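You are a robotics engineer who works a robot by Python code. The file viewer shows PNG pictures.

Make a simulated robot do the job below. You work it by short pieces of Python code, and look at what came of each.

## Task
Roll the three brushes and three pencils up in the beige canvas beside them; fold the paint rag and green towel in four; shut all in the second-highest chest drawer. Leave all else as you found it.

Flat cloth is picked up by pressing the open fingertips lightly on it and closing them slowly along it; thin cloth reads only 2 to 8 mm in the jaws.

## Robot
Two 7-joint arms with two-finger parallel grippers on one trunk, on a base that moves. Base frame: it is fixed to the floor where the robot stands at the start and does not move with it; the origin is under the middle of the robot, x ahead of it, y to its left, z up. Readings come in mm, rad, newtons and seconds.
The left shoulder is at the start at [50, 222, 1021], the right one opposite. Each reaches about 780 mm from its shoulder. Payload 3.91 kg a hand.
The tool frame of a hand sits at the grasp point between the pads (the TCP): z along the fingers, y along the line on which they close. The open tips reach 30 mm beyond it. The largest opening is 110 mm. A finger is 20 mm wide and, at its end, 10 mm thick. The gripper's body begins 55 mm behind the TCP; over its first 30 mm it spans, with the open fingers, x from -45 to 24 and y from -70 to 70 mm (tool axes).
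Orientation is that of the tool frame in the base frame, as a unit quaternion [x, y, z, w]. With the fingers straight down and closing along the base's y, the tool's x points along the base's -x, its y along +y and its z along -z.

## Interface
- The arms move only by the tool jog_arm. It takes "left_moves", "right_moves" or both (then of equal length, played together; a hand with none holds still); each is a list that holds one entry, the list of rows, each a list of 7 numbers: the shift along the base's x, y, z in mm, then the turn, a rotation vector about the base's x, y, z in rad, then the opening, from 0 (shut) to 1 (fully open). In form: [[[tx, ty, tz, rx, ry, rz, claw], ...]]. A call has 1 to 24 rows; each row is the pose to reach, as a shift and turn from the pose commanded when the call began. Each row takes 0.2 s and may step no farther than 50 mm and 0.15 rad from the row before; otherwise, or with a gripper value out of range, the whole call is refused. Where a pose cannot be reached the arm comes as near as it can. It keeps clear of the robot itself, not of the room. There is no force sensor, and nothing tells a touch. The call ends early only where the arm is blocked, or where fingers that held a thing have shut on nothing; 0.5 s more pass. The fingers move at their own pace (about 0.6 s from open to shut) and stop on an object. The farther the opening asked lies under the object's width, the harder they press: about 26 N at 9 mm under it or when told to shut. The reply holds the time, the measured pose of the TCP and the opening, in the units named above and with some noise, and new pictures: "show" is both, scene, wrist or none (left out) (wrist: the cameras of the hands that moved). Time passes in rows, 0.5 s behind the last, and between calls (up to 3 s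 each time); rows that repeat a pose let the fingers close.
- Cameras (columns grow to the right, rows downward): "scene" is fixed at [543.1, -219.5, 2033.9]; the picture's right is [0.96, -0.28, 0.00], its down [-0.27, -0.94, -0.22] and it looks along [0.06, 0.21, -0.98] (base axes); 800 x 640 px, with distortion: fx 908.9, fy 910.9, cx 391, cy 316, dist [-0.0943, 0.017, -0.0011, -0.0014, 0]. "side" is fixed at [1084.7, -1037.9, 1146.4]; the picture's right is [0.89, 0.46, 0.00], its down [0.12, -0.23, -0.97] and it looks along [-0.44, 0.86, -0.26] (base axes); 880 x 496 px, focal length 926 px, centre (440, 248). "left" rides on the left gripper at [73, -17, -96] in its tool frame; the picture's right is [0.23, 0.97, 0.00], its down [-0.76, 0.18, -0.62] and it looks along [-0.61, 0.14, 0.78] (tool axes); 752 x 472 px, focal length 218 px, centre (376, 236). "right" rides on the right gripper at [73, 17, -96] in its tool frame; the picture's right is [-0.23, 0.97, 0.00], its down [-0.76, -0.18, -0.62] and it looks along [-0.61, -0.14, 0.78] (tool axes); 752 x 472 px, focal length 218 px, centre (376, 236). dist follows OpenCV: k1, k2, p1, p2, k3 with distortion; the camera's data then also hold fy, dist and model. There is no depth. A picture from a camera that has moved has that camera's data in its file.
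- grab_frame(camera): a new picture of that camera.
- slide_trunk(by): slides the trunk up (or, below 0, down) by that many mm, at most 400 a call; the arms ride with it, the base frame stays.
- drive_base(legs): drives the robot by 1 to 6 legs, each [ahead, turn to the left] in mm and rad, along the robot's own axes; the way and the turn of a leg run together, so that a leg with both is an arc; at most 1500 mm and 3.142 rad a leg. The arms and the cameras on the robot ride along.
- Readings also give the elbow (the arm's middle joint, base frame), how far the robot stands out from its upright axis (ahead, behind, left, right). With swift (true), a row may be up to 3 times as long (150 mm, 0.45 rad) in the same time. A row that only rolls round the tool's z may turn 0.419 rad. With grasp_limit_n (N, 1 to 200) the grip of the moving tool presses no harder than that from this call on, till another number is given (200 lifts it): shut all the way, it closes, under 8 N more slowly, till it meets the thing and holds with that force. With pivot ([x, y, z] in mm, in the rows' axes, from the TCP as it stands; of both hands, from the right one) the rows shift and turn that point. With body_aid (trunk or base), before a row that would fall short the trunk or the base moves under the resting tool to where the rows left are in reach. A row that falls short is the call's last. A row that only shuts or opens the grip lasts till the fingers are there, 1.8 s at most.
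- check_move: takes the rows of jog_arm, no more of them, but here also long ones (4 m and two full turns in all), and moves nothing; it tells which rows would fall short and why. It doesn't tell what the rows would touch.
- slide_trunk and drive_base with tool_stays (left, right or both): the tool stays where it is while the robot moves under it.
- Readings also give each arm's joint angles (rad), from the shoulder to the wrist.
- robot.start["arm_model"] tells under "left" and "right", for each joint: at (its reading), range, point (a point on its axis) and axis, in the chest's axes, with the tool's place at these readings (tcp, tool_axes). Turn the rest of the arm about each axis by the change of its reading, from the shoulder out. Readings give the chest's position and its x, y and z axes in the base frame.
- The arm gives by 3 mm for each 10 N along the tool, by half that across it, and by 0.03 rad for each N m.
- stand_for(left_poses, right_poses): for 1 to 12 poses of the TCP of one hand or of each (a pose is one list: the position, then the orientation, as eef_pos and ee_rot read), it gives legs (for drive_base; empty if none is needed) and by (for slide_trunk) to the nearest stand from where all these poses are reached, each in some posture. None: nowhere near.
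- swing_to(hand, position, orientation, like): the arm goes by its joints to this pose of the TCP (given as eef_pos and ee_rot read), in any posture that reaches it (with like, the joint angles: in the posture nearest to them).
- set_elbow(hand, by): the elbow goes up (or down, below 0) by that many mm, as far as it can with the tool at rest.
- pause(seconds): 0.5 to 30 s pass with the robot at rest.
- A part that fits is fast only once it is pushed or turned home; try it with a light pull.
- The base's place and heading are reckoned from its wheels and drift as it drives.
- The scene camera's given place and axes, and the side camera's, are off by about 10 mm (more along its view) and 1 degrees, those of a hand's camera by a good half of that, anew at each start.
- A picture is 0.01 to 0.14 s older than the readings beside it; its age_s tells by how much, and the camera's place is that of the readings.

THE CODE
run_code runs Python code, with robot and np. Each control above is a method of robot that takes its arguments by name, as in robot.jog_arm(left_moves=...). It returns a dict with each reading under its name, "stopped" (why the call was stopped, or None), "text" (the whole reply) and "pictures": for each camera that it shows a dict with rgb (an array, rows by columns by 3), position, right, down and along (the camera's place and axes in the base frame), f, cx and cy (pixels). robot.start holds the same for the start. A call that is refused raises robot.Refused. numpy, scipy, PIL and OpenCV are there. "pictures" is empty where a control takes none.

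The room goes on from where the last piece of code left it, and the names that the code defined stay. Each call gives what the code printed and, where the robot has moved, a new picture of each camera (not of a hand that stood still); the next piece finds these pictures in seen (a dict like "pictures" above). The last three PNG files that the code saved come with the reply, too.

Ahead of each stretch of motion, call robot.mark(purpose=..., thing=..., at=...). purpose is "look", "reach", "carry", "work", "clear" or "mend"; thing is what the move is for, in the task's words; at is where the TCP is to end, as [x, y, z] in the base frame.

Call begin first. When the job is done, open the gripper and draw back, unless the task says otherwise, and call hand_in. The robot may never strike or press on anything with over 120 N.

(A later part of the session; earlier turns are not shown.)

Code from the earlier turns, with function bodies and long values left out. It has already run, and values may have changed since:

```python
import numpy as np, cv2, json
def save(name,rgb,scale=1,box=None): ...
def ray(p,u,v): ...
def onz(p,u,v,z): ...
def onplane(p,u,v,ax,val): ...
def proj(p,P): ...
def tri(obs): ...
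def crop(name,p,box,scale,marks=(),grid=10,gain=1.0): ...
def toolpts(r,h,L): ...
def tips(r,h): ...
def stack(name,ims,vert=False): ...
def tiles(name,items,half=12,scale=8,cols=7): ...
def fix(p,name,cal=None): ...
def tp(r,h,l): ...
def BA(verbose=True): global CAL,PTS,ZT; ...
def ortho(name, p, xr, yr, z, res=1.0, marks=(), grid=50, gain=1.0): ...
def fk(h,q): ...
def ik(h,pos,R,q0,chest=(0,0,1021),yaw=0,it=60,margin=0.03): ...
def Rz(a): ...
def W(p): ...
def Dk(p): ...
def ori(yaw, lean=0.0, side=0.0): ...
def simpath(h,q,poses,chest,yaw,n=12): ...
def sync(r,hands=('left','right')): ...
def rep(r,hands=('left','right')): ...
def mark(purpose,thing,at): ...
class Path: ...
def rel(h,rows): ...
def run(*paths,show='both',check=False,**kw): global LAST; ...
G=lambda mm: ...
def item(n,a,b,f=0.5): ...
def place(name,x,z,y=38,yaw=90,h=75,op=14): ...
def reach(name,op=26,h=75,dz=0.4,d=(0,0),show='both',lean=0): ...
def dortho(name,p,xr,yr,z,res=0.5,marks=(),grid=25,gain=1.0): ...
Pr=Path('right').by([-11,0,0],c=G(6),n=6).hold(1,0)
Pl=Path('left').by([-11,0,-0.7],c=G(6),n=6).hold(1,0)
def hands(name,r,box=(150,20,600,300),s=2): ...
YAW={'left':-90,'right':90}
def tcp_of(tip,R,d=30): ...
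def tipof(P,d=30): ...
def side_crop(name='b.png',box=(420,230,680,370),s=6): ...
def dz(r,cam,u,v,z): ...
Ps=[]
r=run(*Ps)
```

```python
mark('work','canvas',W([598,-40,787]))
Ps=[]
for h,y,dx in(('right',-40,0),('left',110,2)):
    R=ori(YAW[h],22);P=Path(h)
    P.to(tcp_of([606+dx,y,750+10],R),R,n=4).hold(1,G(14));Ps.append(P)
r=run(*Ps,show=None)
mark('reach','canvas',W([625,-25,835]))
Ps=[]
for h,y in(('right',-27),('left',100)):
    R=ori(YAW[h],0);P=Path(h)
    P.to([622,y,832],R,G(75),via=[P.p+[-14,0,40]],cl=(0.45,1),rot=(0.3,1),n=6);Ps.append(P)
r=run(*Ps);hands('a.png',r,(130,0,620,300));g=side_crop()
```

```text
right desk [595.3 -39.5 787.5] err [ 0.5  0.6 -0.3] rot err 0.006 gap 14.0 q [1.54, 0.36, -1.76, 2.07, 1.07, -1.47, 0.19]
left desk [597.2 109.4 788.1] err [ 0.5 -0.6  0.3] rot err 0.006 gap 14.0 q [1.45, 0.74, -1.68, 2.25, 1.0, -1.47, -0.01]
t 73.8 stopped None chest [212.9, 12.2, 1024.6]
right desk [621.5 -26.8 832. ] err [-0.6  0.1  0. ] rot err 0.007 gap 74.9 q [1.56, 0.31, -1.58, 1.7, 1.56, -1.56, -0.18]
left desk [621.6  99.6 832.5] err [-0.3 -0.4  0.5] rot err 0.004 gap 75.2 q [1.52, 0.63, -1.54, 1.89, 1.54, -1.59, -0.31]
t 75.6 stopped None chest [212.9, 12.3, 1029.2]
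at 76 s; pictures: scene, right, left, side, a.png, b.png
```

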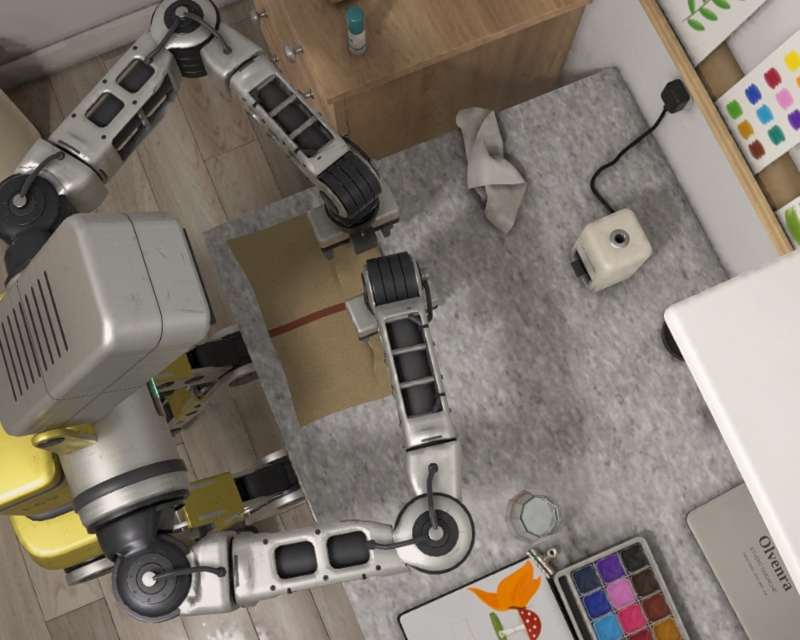

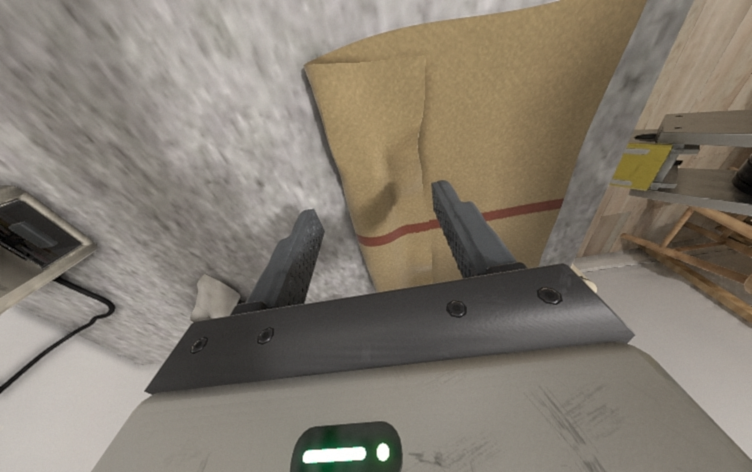

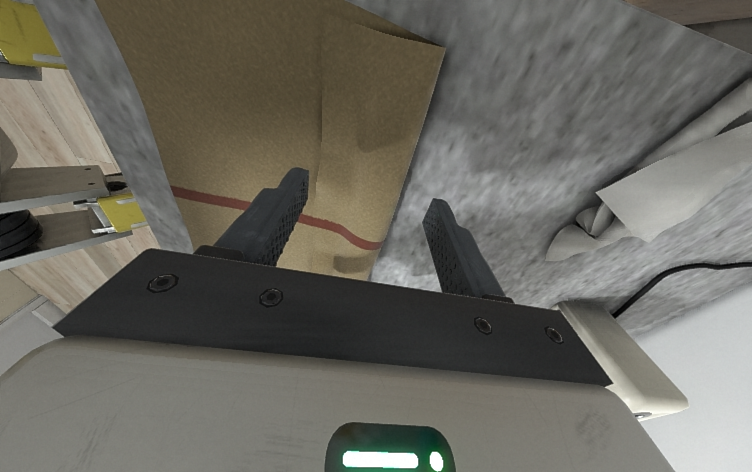

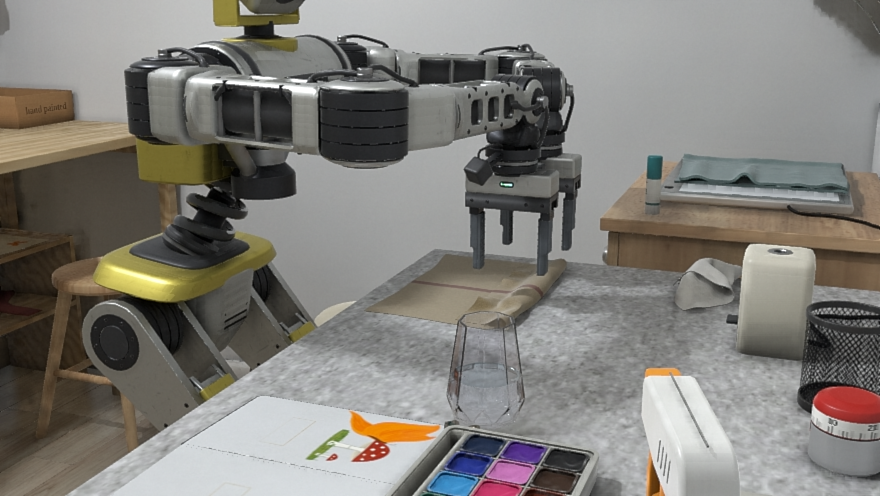

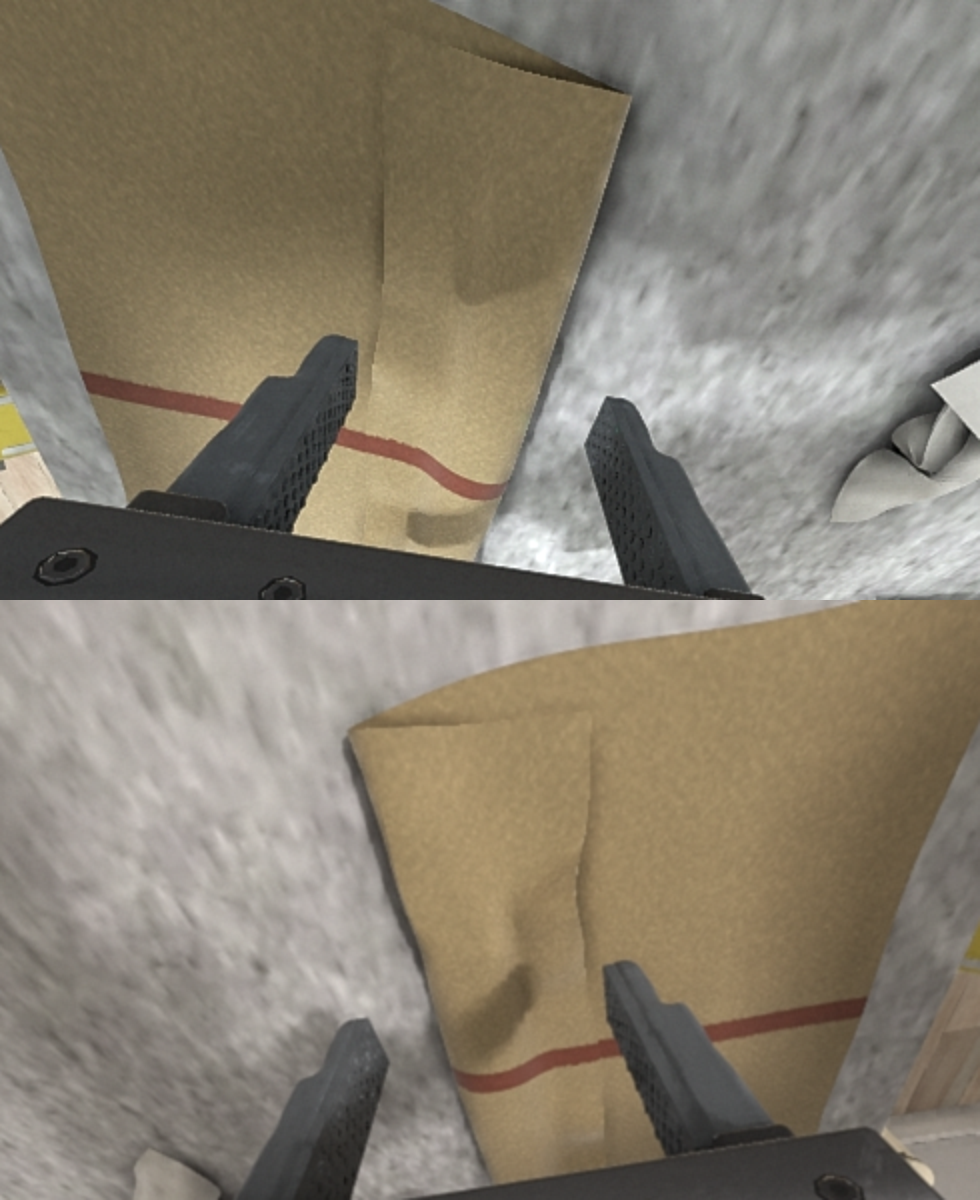

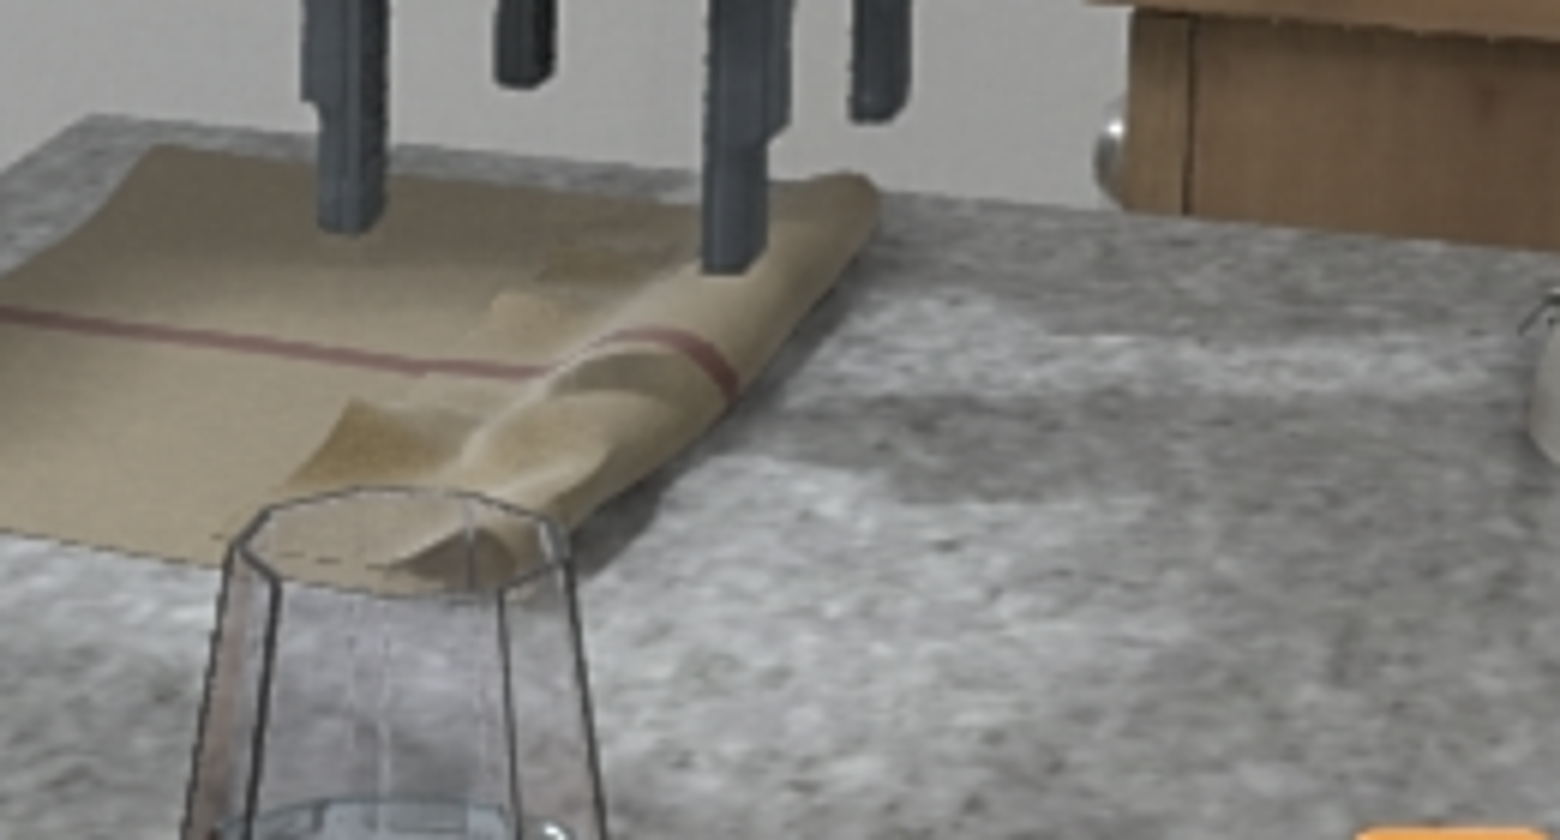

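```python
def both_ortho(name,pics,xr,yr,z,res=0.35):
    stack(name,[dortho(None,fix(pics[h],h),xr,yr,z,res,gain=1.3 if h=='left' else 1.1) for h in('left','right')],True)
both_ortho('a.png',seen,(540,700),(-140,220),755,0.3)
for cam,uv in(('right',(358,240)),('right',(385,237)),('right',(402,229)),('left',(382,245)),('left',(358,242)),('left',(340,228))): print(cam,uv,[dz(seen,cam,*uv,z) for z in(752,760,768)])
```

```text
right (358, 240) [array([651.2,  34.8, 752. ]), array([649.1,  28.6, 760. ]), array([647. ,  22.3, 768. ])]
right (385, 237) [array([623.5,  37.7, 752. ]), array([622.6,  31.4, 760. ]), array([621.8,  25. , 768. ])]
right (402, 229) [array([605. ,  31.9, 752. ]), array([605. ,  25.8, 760. ]), array([605. ,  19.7, 768. ])]
left (382, 245) [array([651.4,  19. , 752. ]), array([649.5,  25.8, 760. ]), array([647.6,  32.6, 768. ])]
left (358, 242) [array([626.1,  17. , 752. ]), array([625.4,  23.9, 760. ]), array([624.7,  30.8, 768. ])]
left (340, 228) [array([605.4,  30.8, 752. ]), array([605.7,  37. , 760. ]), array([605.9,  43.3, 768. ])]
at 76 s; pictures: a.png
```

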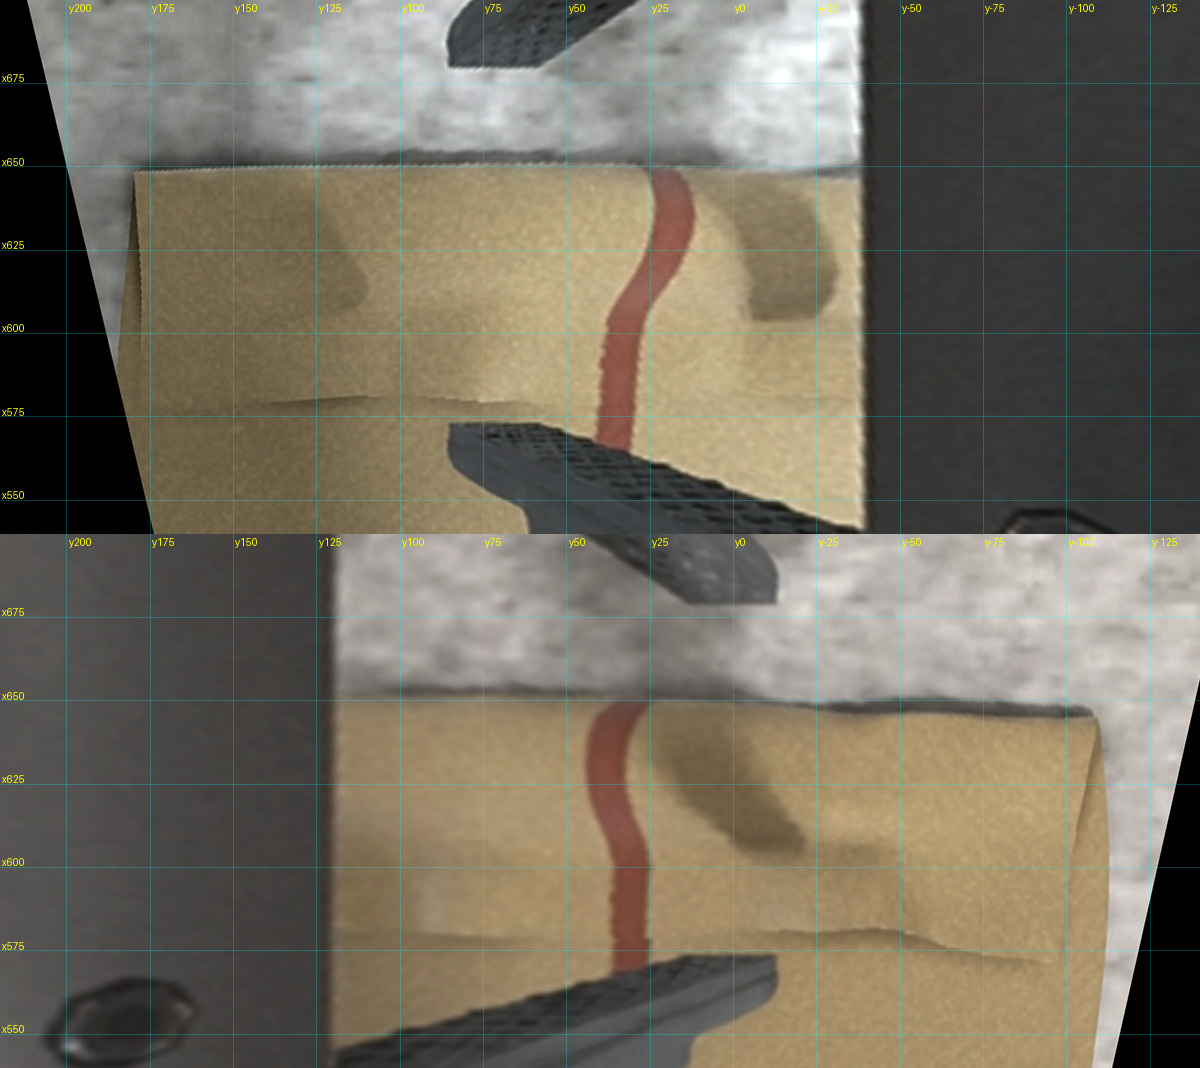

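```python
def two_pt(h,O,I,y):
    O=np.array(O,float);I=np.array(I,float);v=I-O;th=np.arctan2(v[1],v[0]);gap=np.linalg.norm(v)-10
    c=O+(10+gap/2)*np.array([np.cos(th),np.sin(th)]);R=ori(YAW[h],np.degrees(th))
    return tcp_of([c[0],y,750+c[1]+(0.2 if h=='right' else -0.5)],R),R,G(gap)
YS={'right':-27,'left':100}
mark('work','canvas',W([590,-27,787]))
Ps=[]
for h in('right','left'):
    P=Path(h);O=(580,2.0)
    p,R,c=two_pt(h,O,(645,11.5),YS[h]);P.to(p+[0,0,14],R,c,n=3).to(p,n=3).hold(1)
    for I in np.linspace((645,11.5),(606,15),9)[1:]:
        P.to(*two_pt(h,O,I,YS[h]),w=0.149)
    Ps.append(P)
r=run(*Ps);hands('a.png',r,(130,0,620,300));g=side_crop()
```

```text
right desk [583.9 -26.3 787.7] err [-0.3  0.7 -0.1] rot err 0.01 gap 18.7 q [1.53, 0.3, -1.79, 2.11, 0.96, -1.52, 0.31]
left desk [583.7  99.9 787.3] err [-0.3 -0.2  0.2] rot err 0.006 gap 19.1 q [1.41, 0.71, -1.7, 2.33, 0.85, -1.52, 0.1]
t 79.0 stopped None chest [213.0, 12.3, 1029.1]
at 79 s; pictures: scene, right, left, side, a.png, b.png
```

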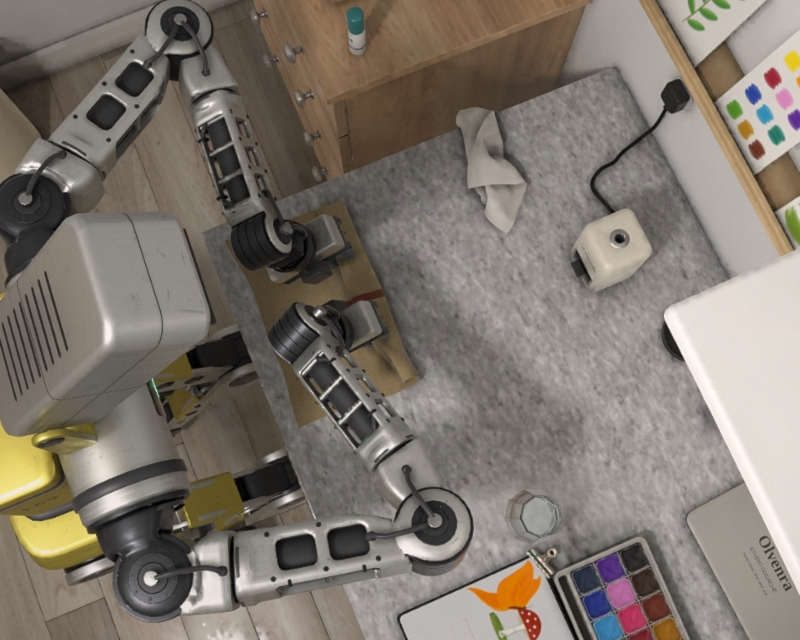

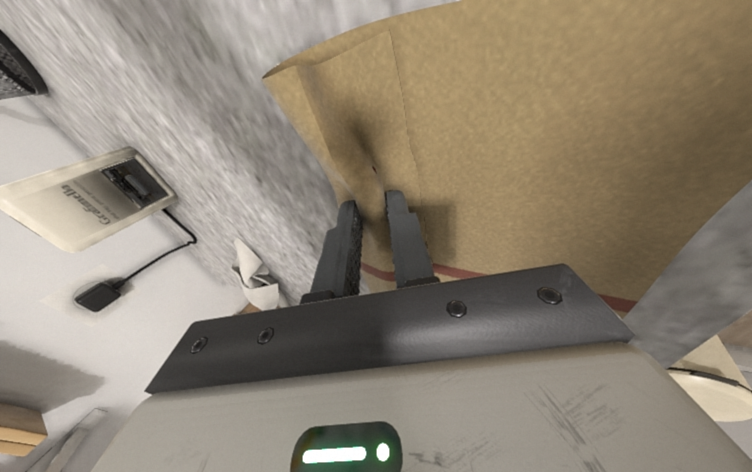

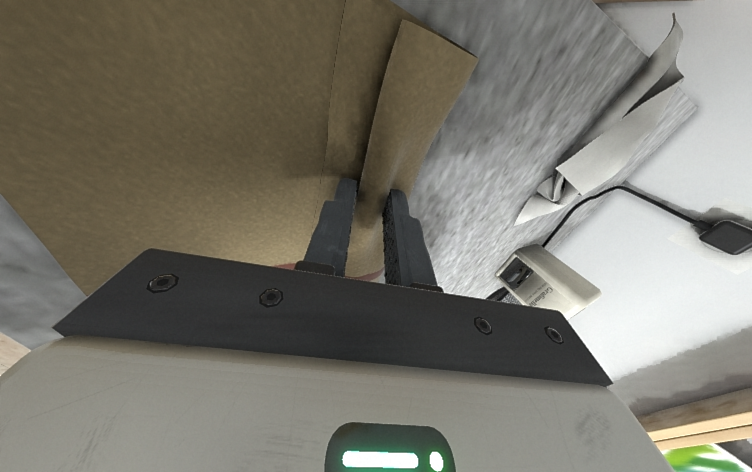

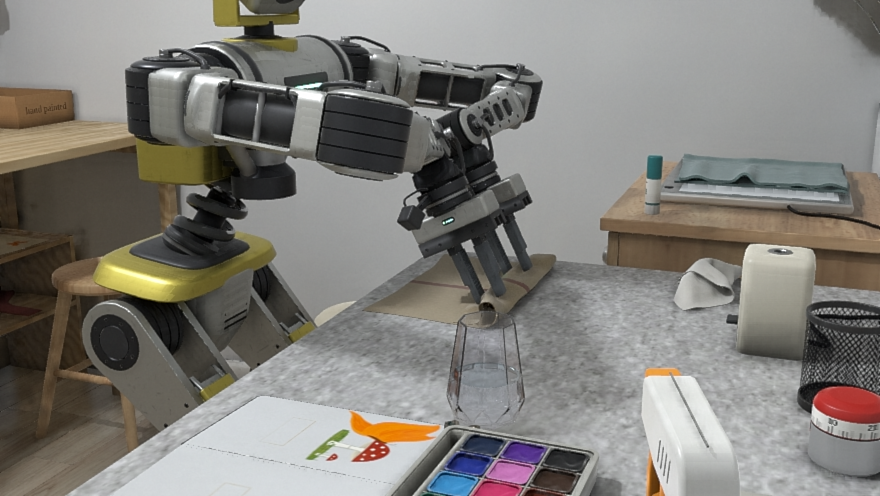

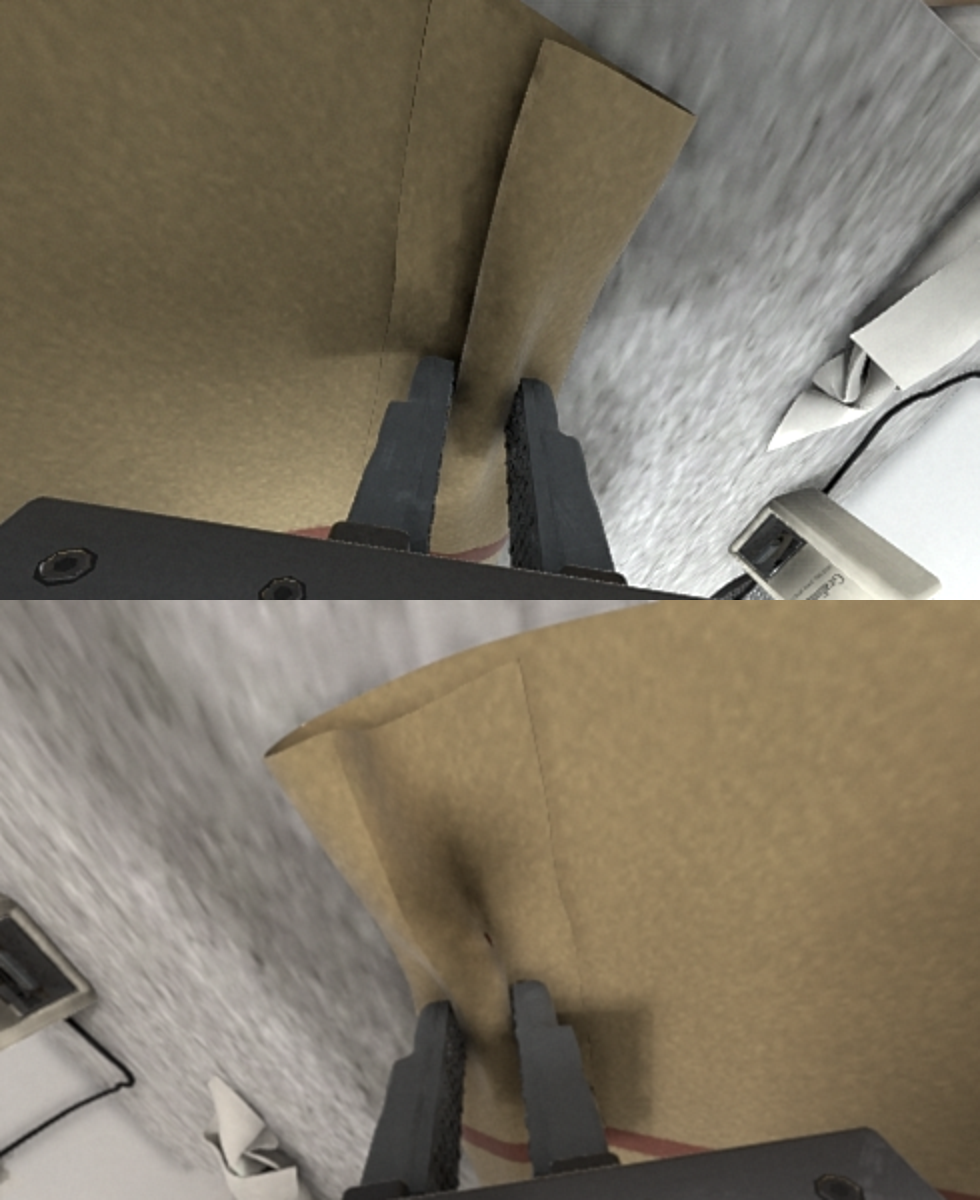

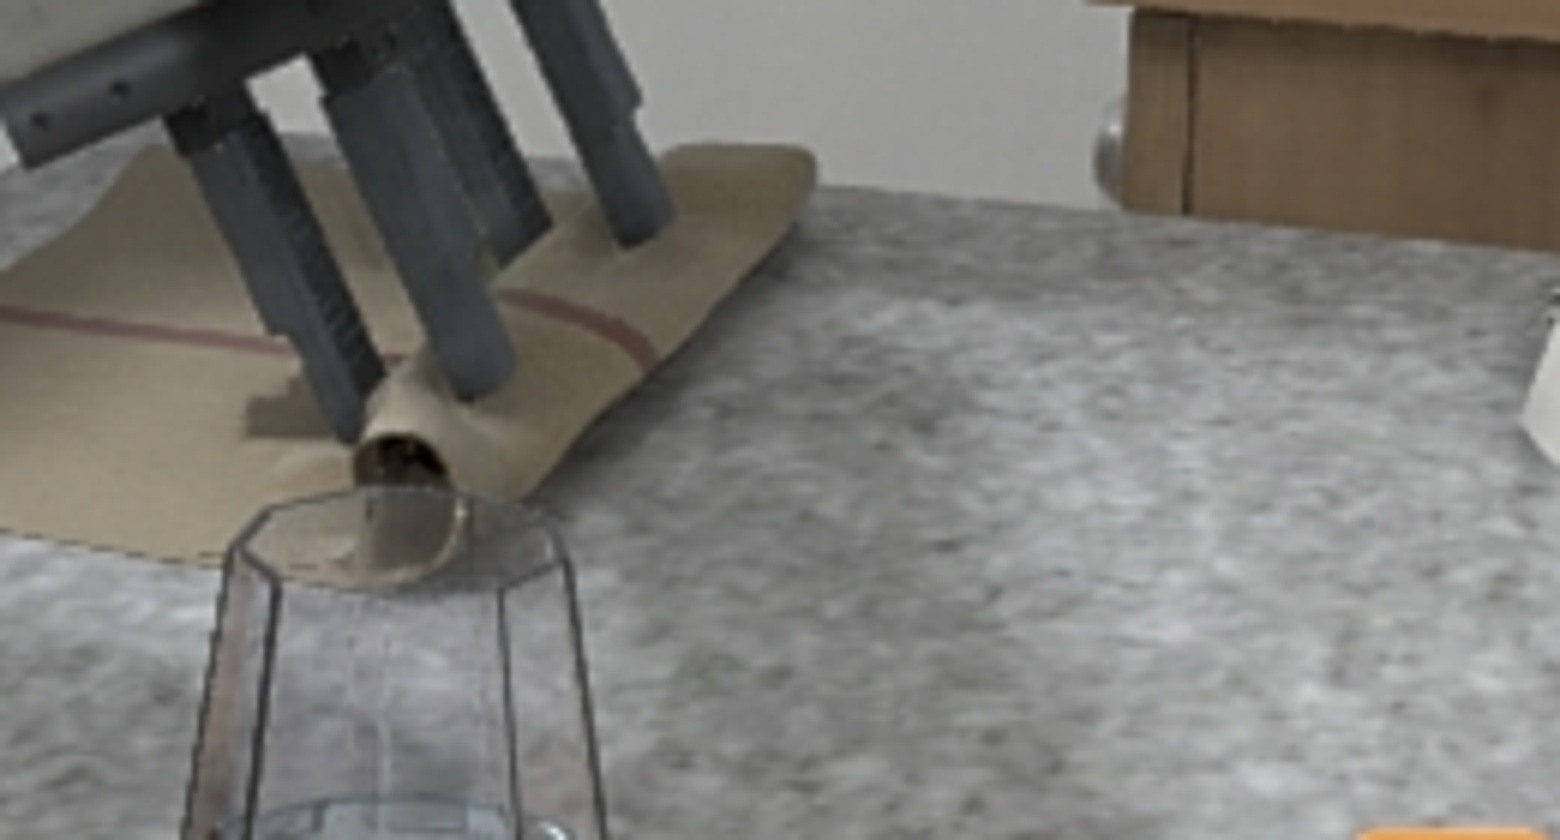

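```python
both_ortho('a.png',seen,(530,680),(-140,220),755,0.3)
dortho('b.png',fix(seen['scene'],'scene'),(420,700),(-160,240),757,0.35)
crop('c.png',seen['right'],(250,20,470,240),5,grid=20,gain=1.2)
```

```text
at 79 s; pictures: a.png, b.png, c.png
```

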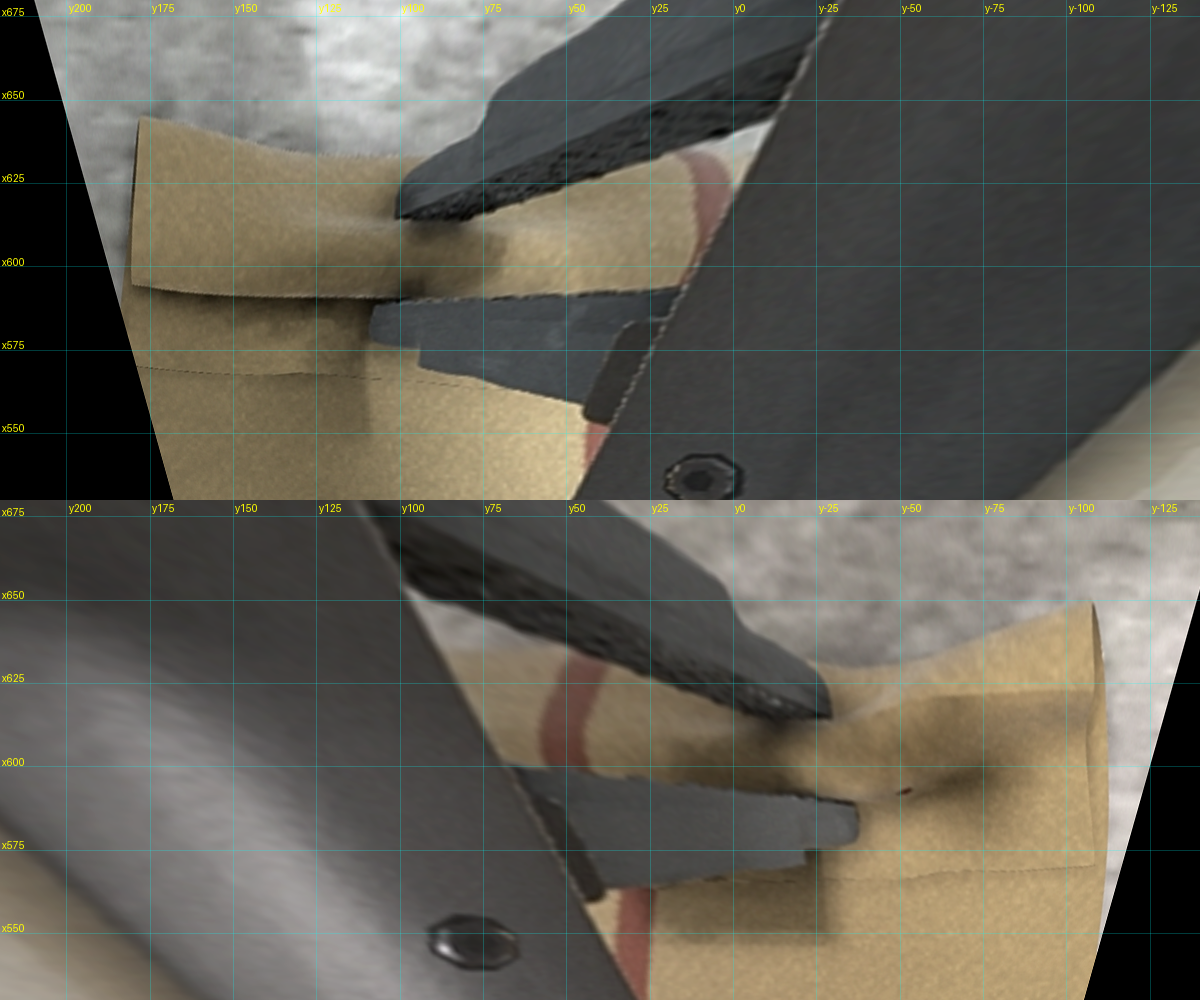

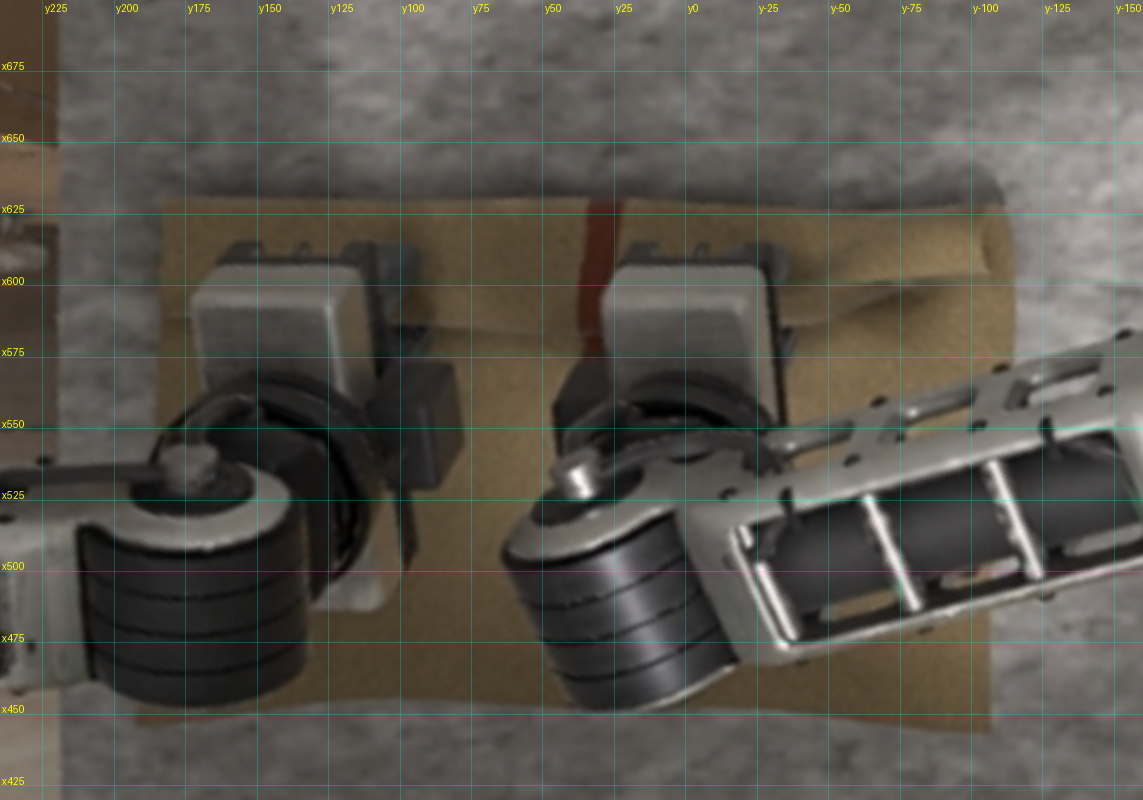

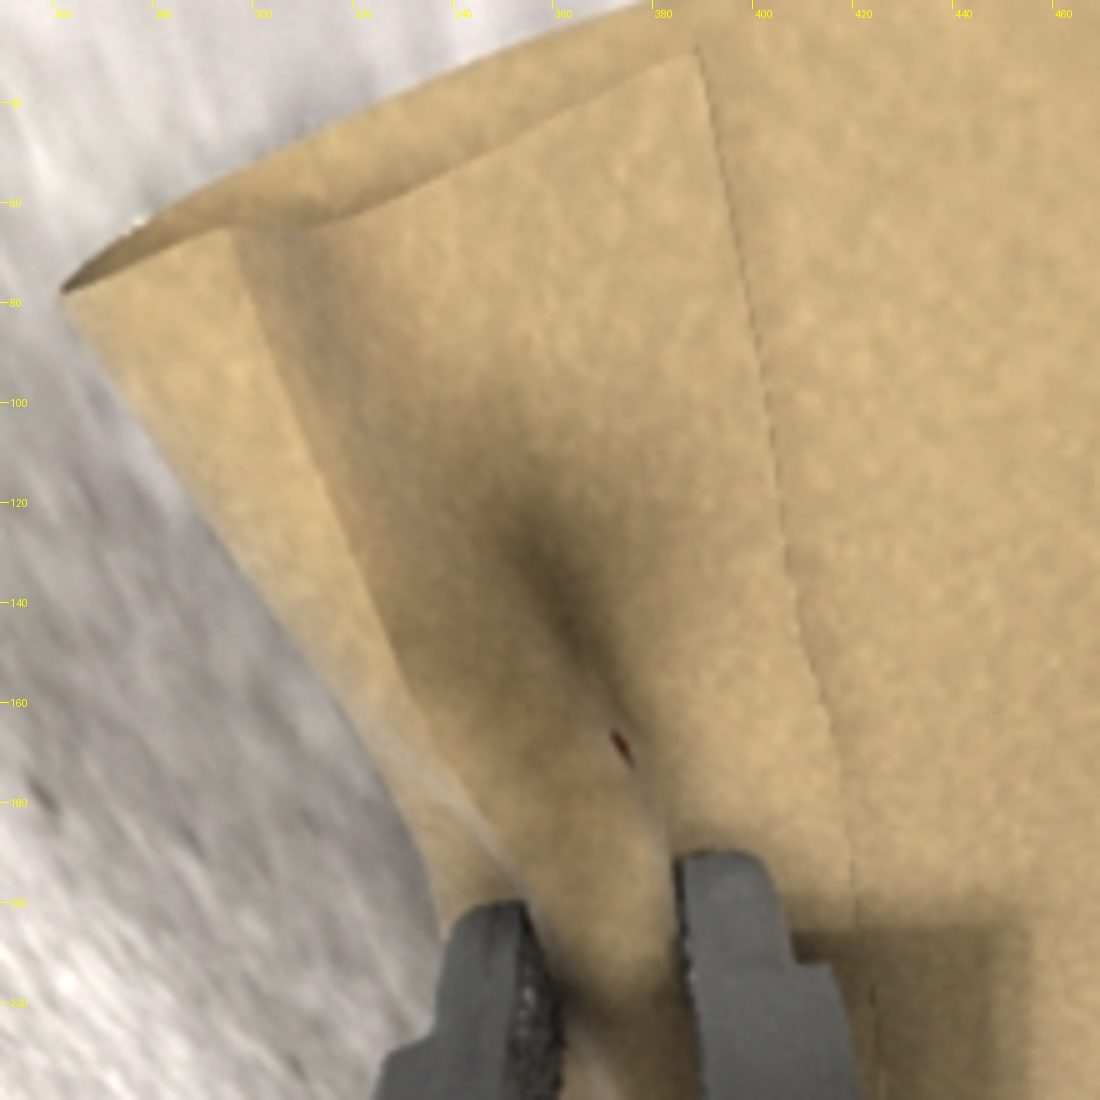

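```python
YS={'right':-41,'left':112}
mark('work','canvas',W([572,-41,787]))
Ps=[]
for h in('right','left'):
    P=Path(h);O=(568.5,0.9)
    p,R,c=two_pt(h,O,(626,11),YS[h])
    P.by([-3,0,16],n=2).to(p+[0,0,14],R,c,via=[(P.p+p)/2+[0,0,14]],n=3).to(p,n=3).hold(1)
    for I in np.linspace((626,11),(593,15),8)[1:]:
        P.to(*two_pt(h,O,I,YS[h]),w=0.149)
    Ps.append(P)
r=run(*Ps);hands('a.png',r,(130,0,620,300));g=side_crop(box=(400,230,660,370))
dortho('c.png',fix(r['pictures']['scene'],'scene'),(420,700),(-160,240),757,0.4)
```

```text
right desk [569.5 -40.5 787.4] err [-0.7  0.4  0.8] rot err 0.009 gap 17.6 q [1.53, 0.33, -1.83, 2.22, 0.88, -1.56, 0.39]
left desk [569.5 112.2 787.1] err [-0.7  0.2  1.2] rot err 0.004 gap 18.4 q [1.4, 0.75, -1.76, 2.42, 0.74, -1.54, 0.16]
t 82.8 stopped None chest [212.7, 12.2, 1029.7]
at 83 s; pictures: scene, right, left, side, a.png, b.png, c.png
```

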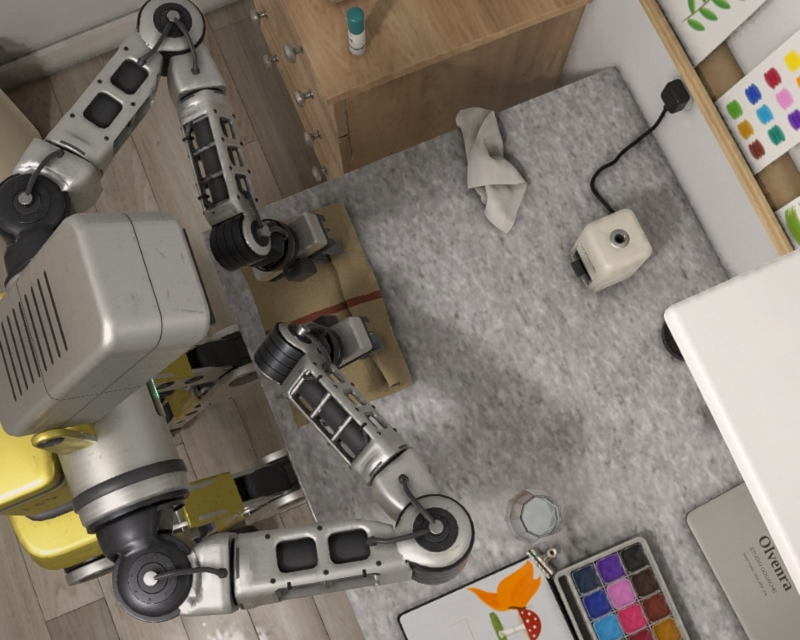

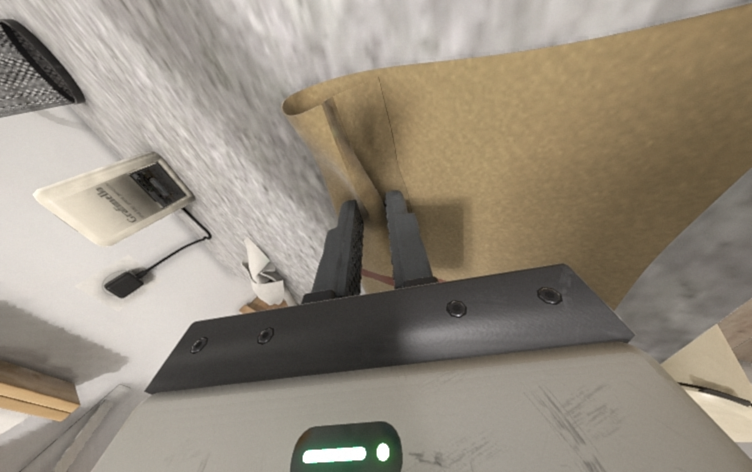

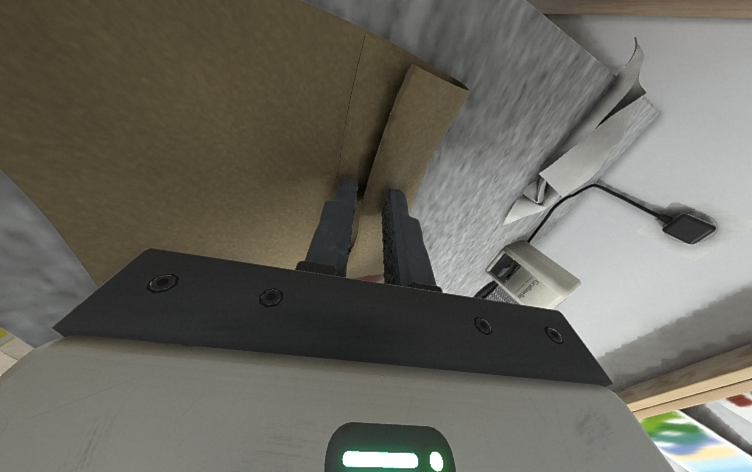

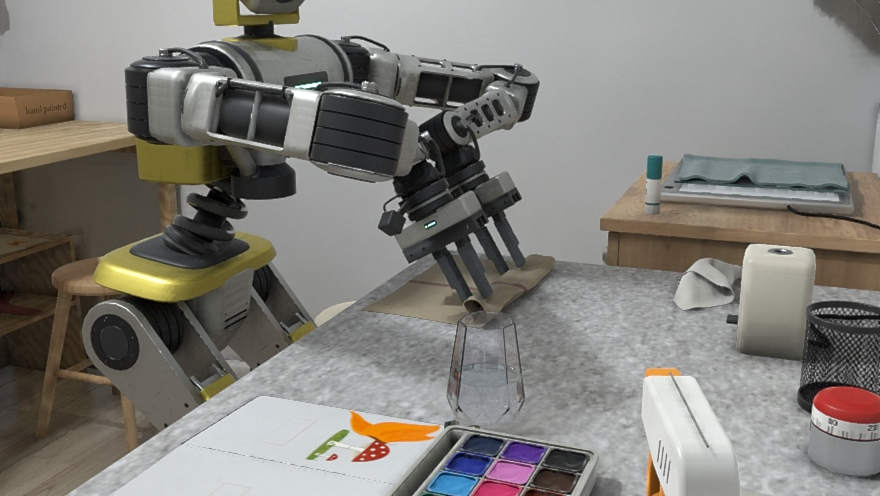

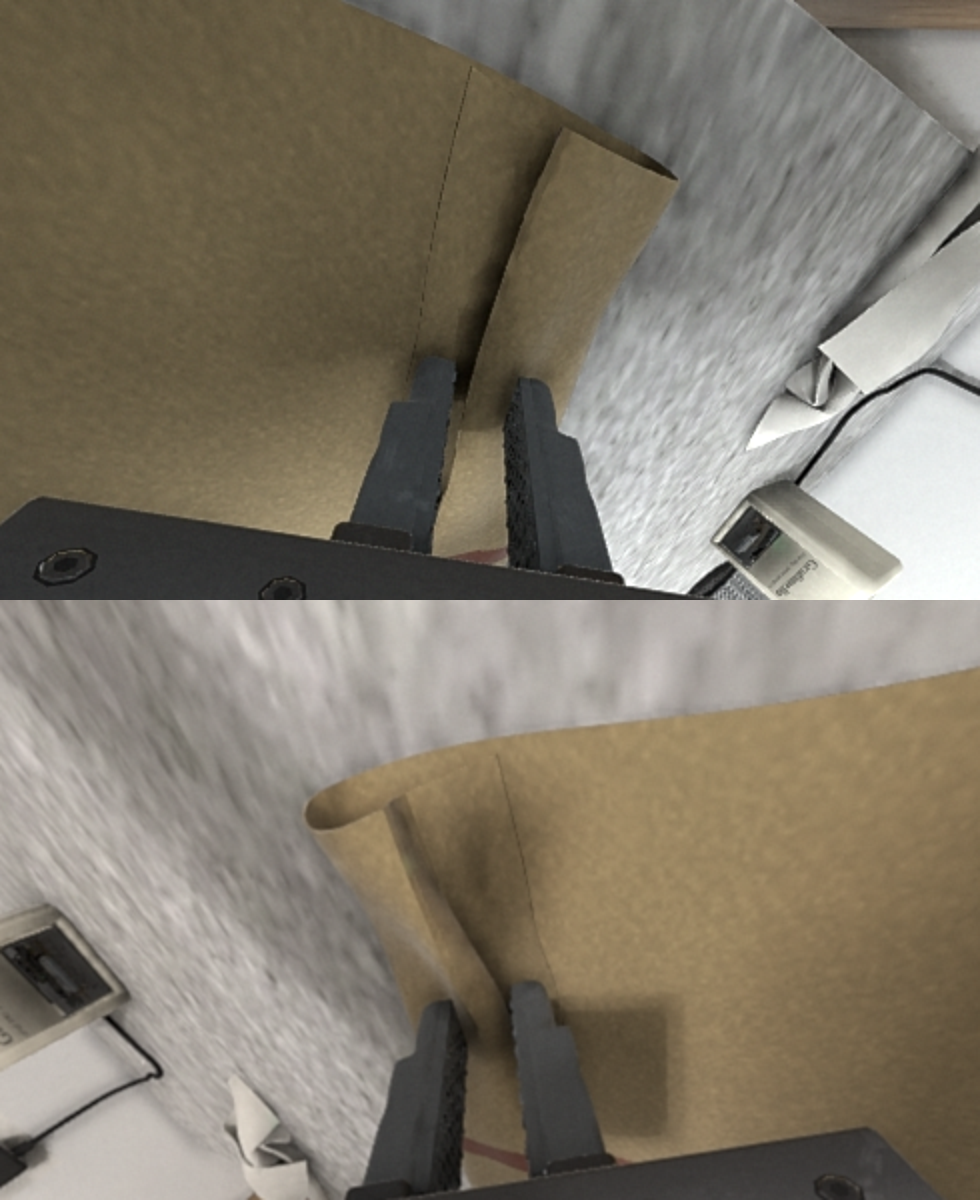

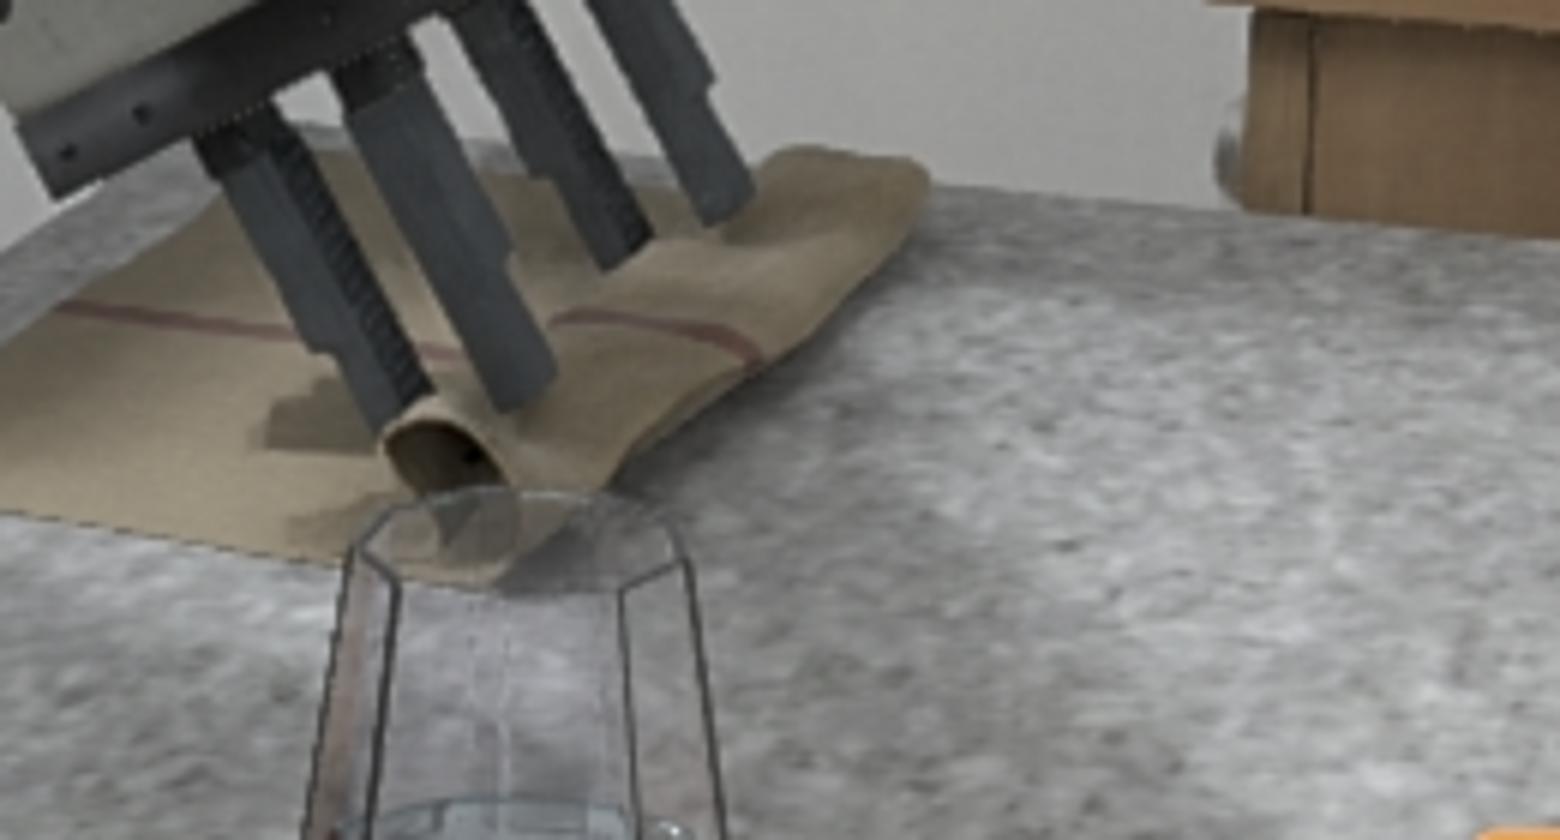

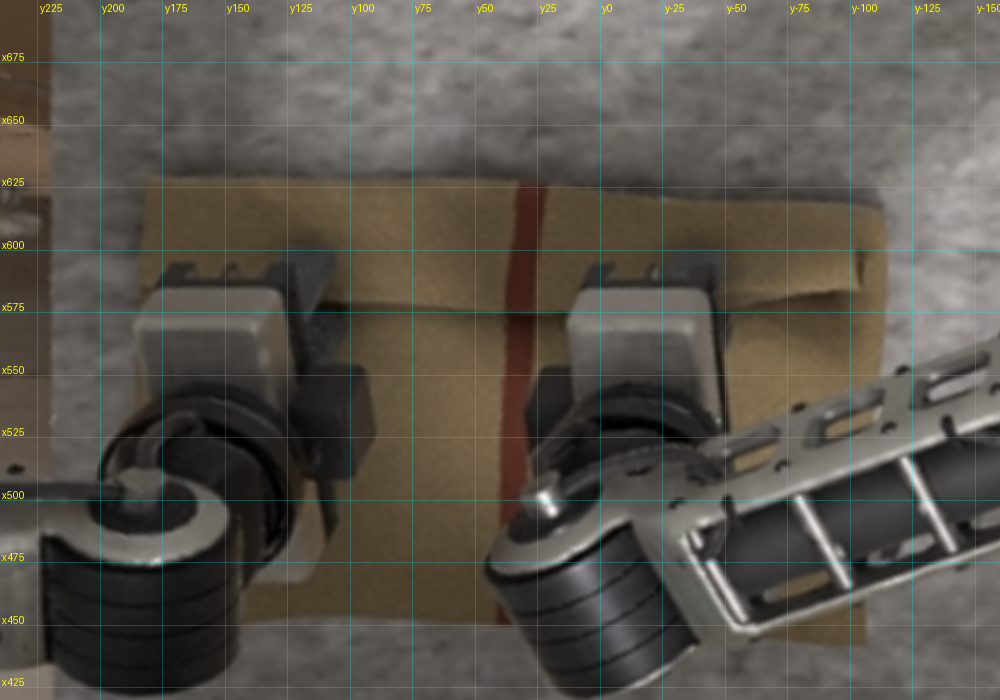

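```python
ZH={'right':780.3,'left':779.6}   # TCP height with the tips on the bare desk
YS={'right':-28,'left':96}
mark('mend','canvas',W([672,-28,789]))
Ps=[]
for h in('right','left'):
    P=Path(h);R=ori(YAW[h]);y=YS[h];z=ZH[h]
    P.by([-2,0,16],n=2).to([583,y,z+20],R,G(12),n=4).to([583,y,z+10.5],n=2).to([608,y,z+8.7],n=3).to([670,y,z+8.5],n=6)
    Ps.append(P)
r=run(*Ps);hands('a.png',r,(130,0,620,300));g=side_crop(box=(420,230,680,370))
both_ortho('c.png',r['pictures'],(560,720),(-140,220),755,0.3)
```

```text
right desk [669.6 -27.8 788.9] err [-0.4  0.1  0.1] rot err 0.003 gap 11.9 q [1.49, 0.25, -1.62, 1.48, 1.5, -1.49, -0.35]
left desk [669.9  96.1 788.9] err [-0.1  0.1  0.8] rot err 0.003 gap 11.5 q [1.45, 0.55, -1.58, 1.66, 1.47, -1.51, -0.45]
t 86.8 stopped None chest [212.7, 12.2, 1029.3]
at 87 s; pictures: scene, right, left, side, a.png, b.png, c.png
```

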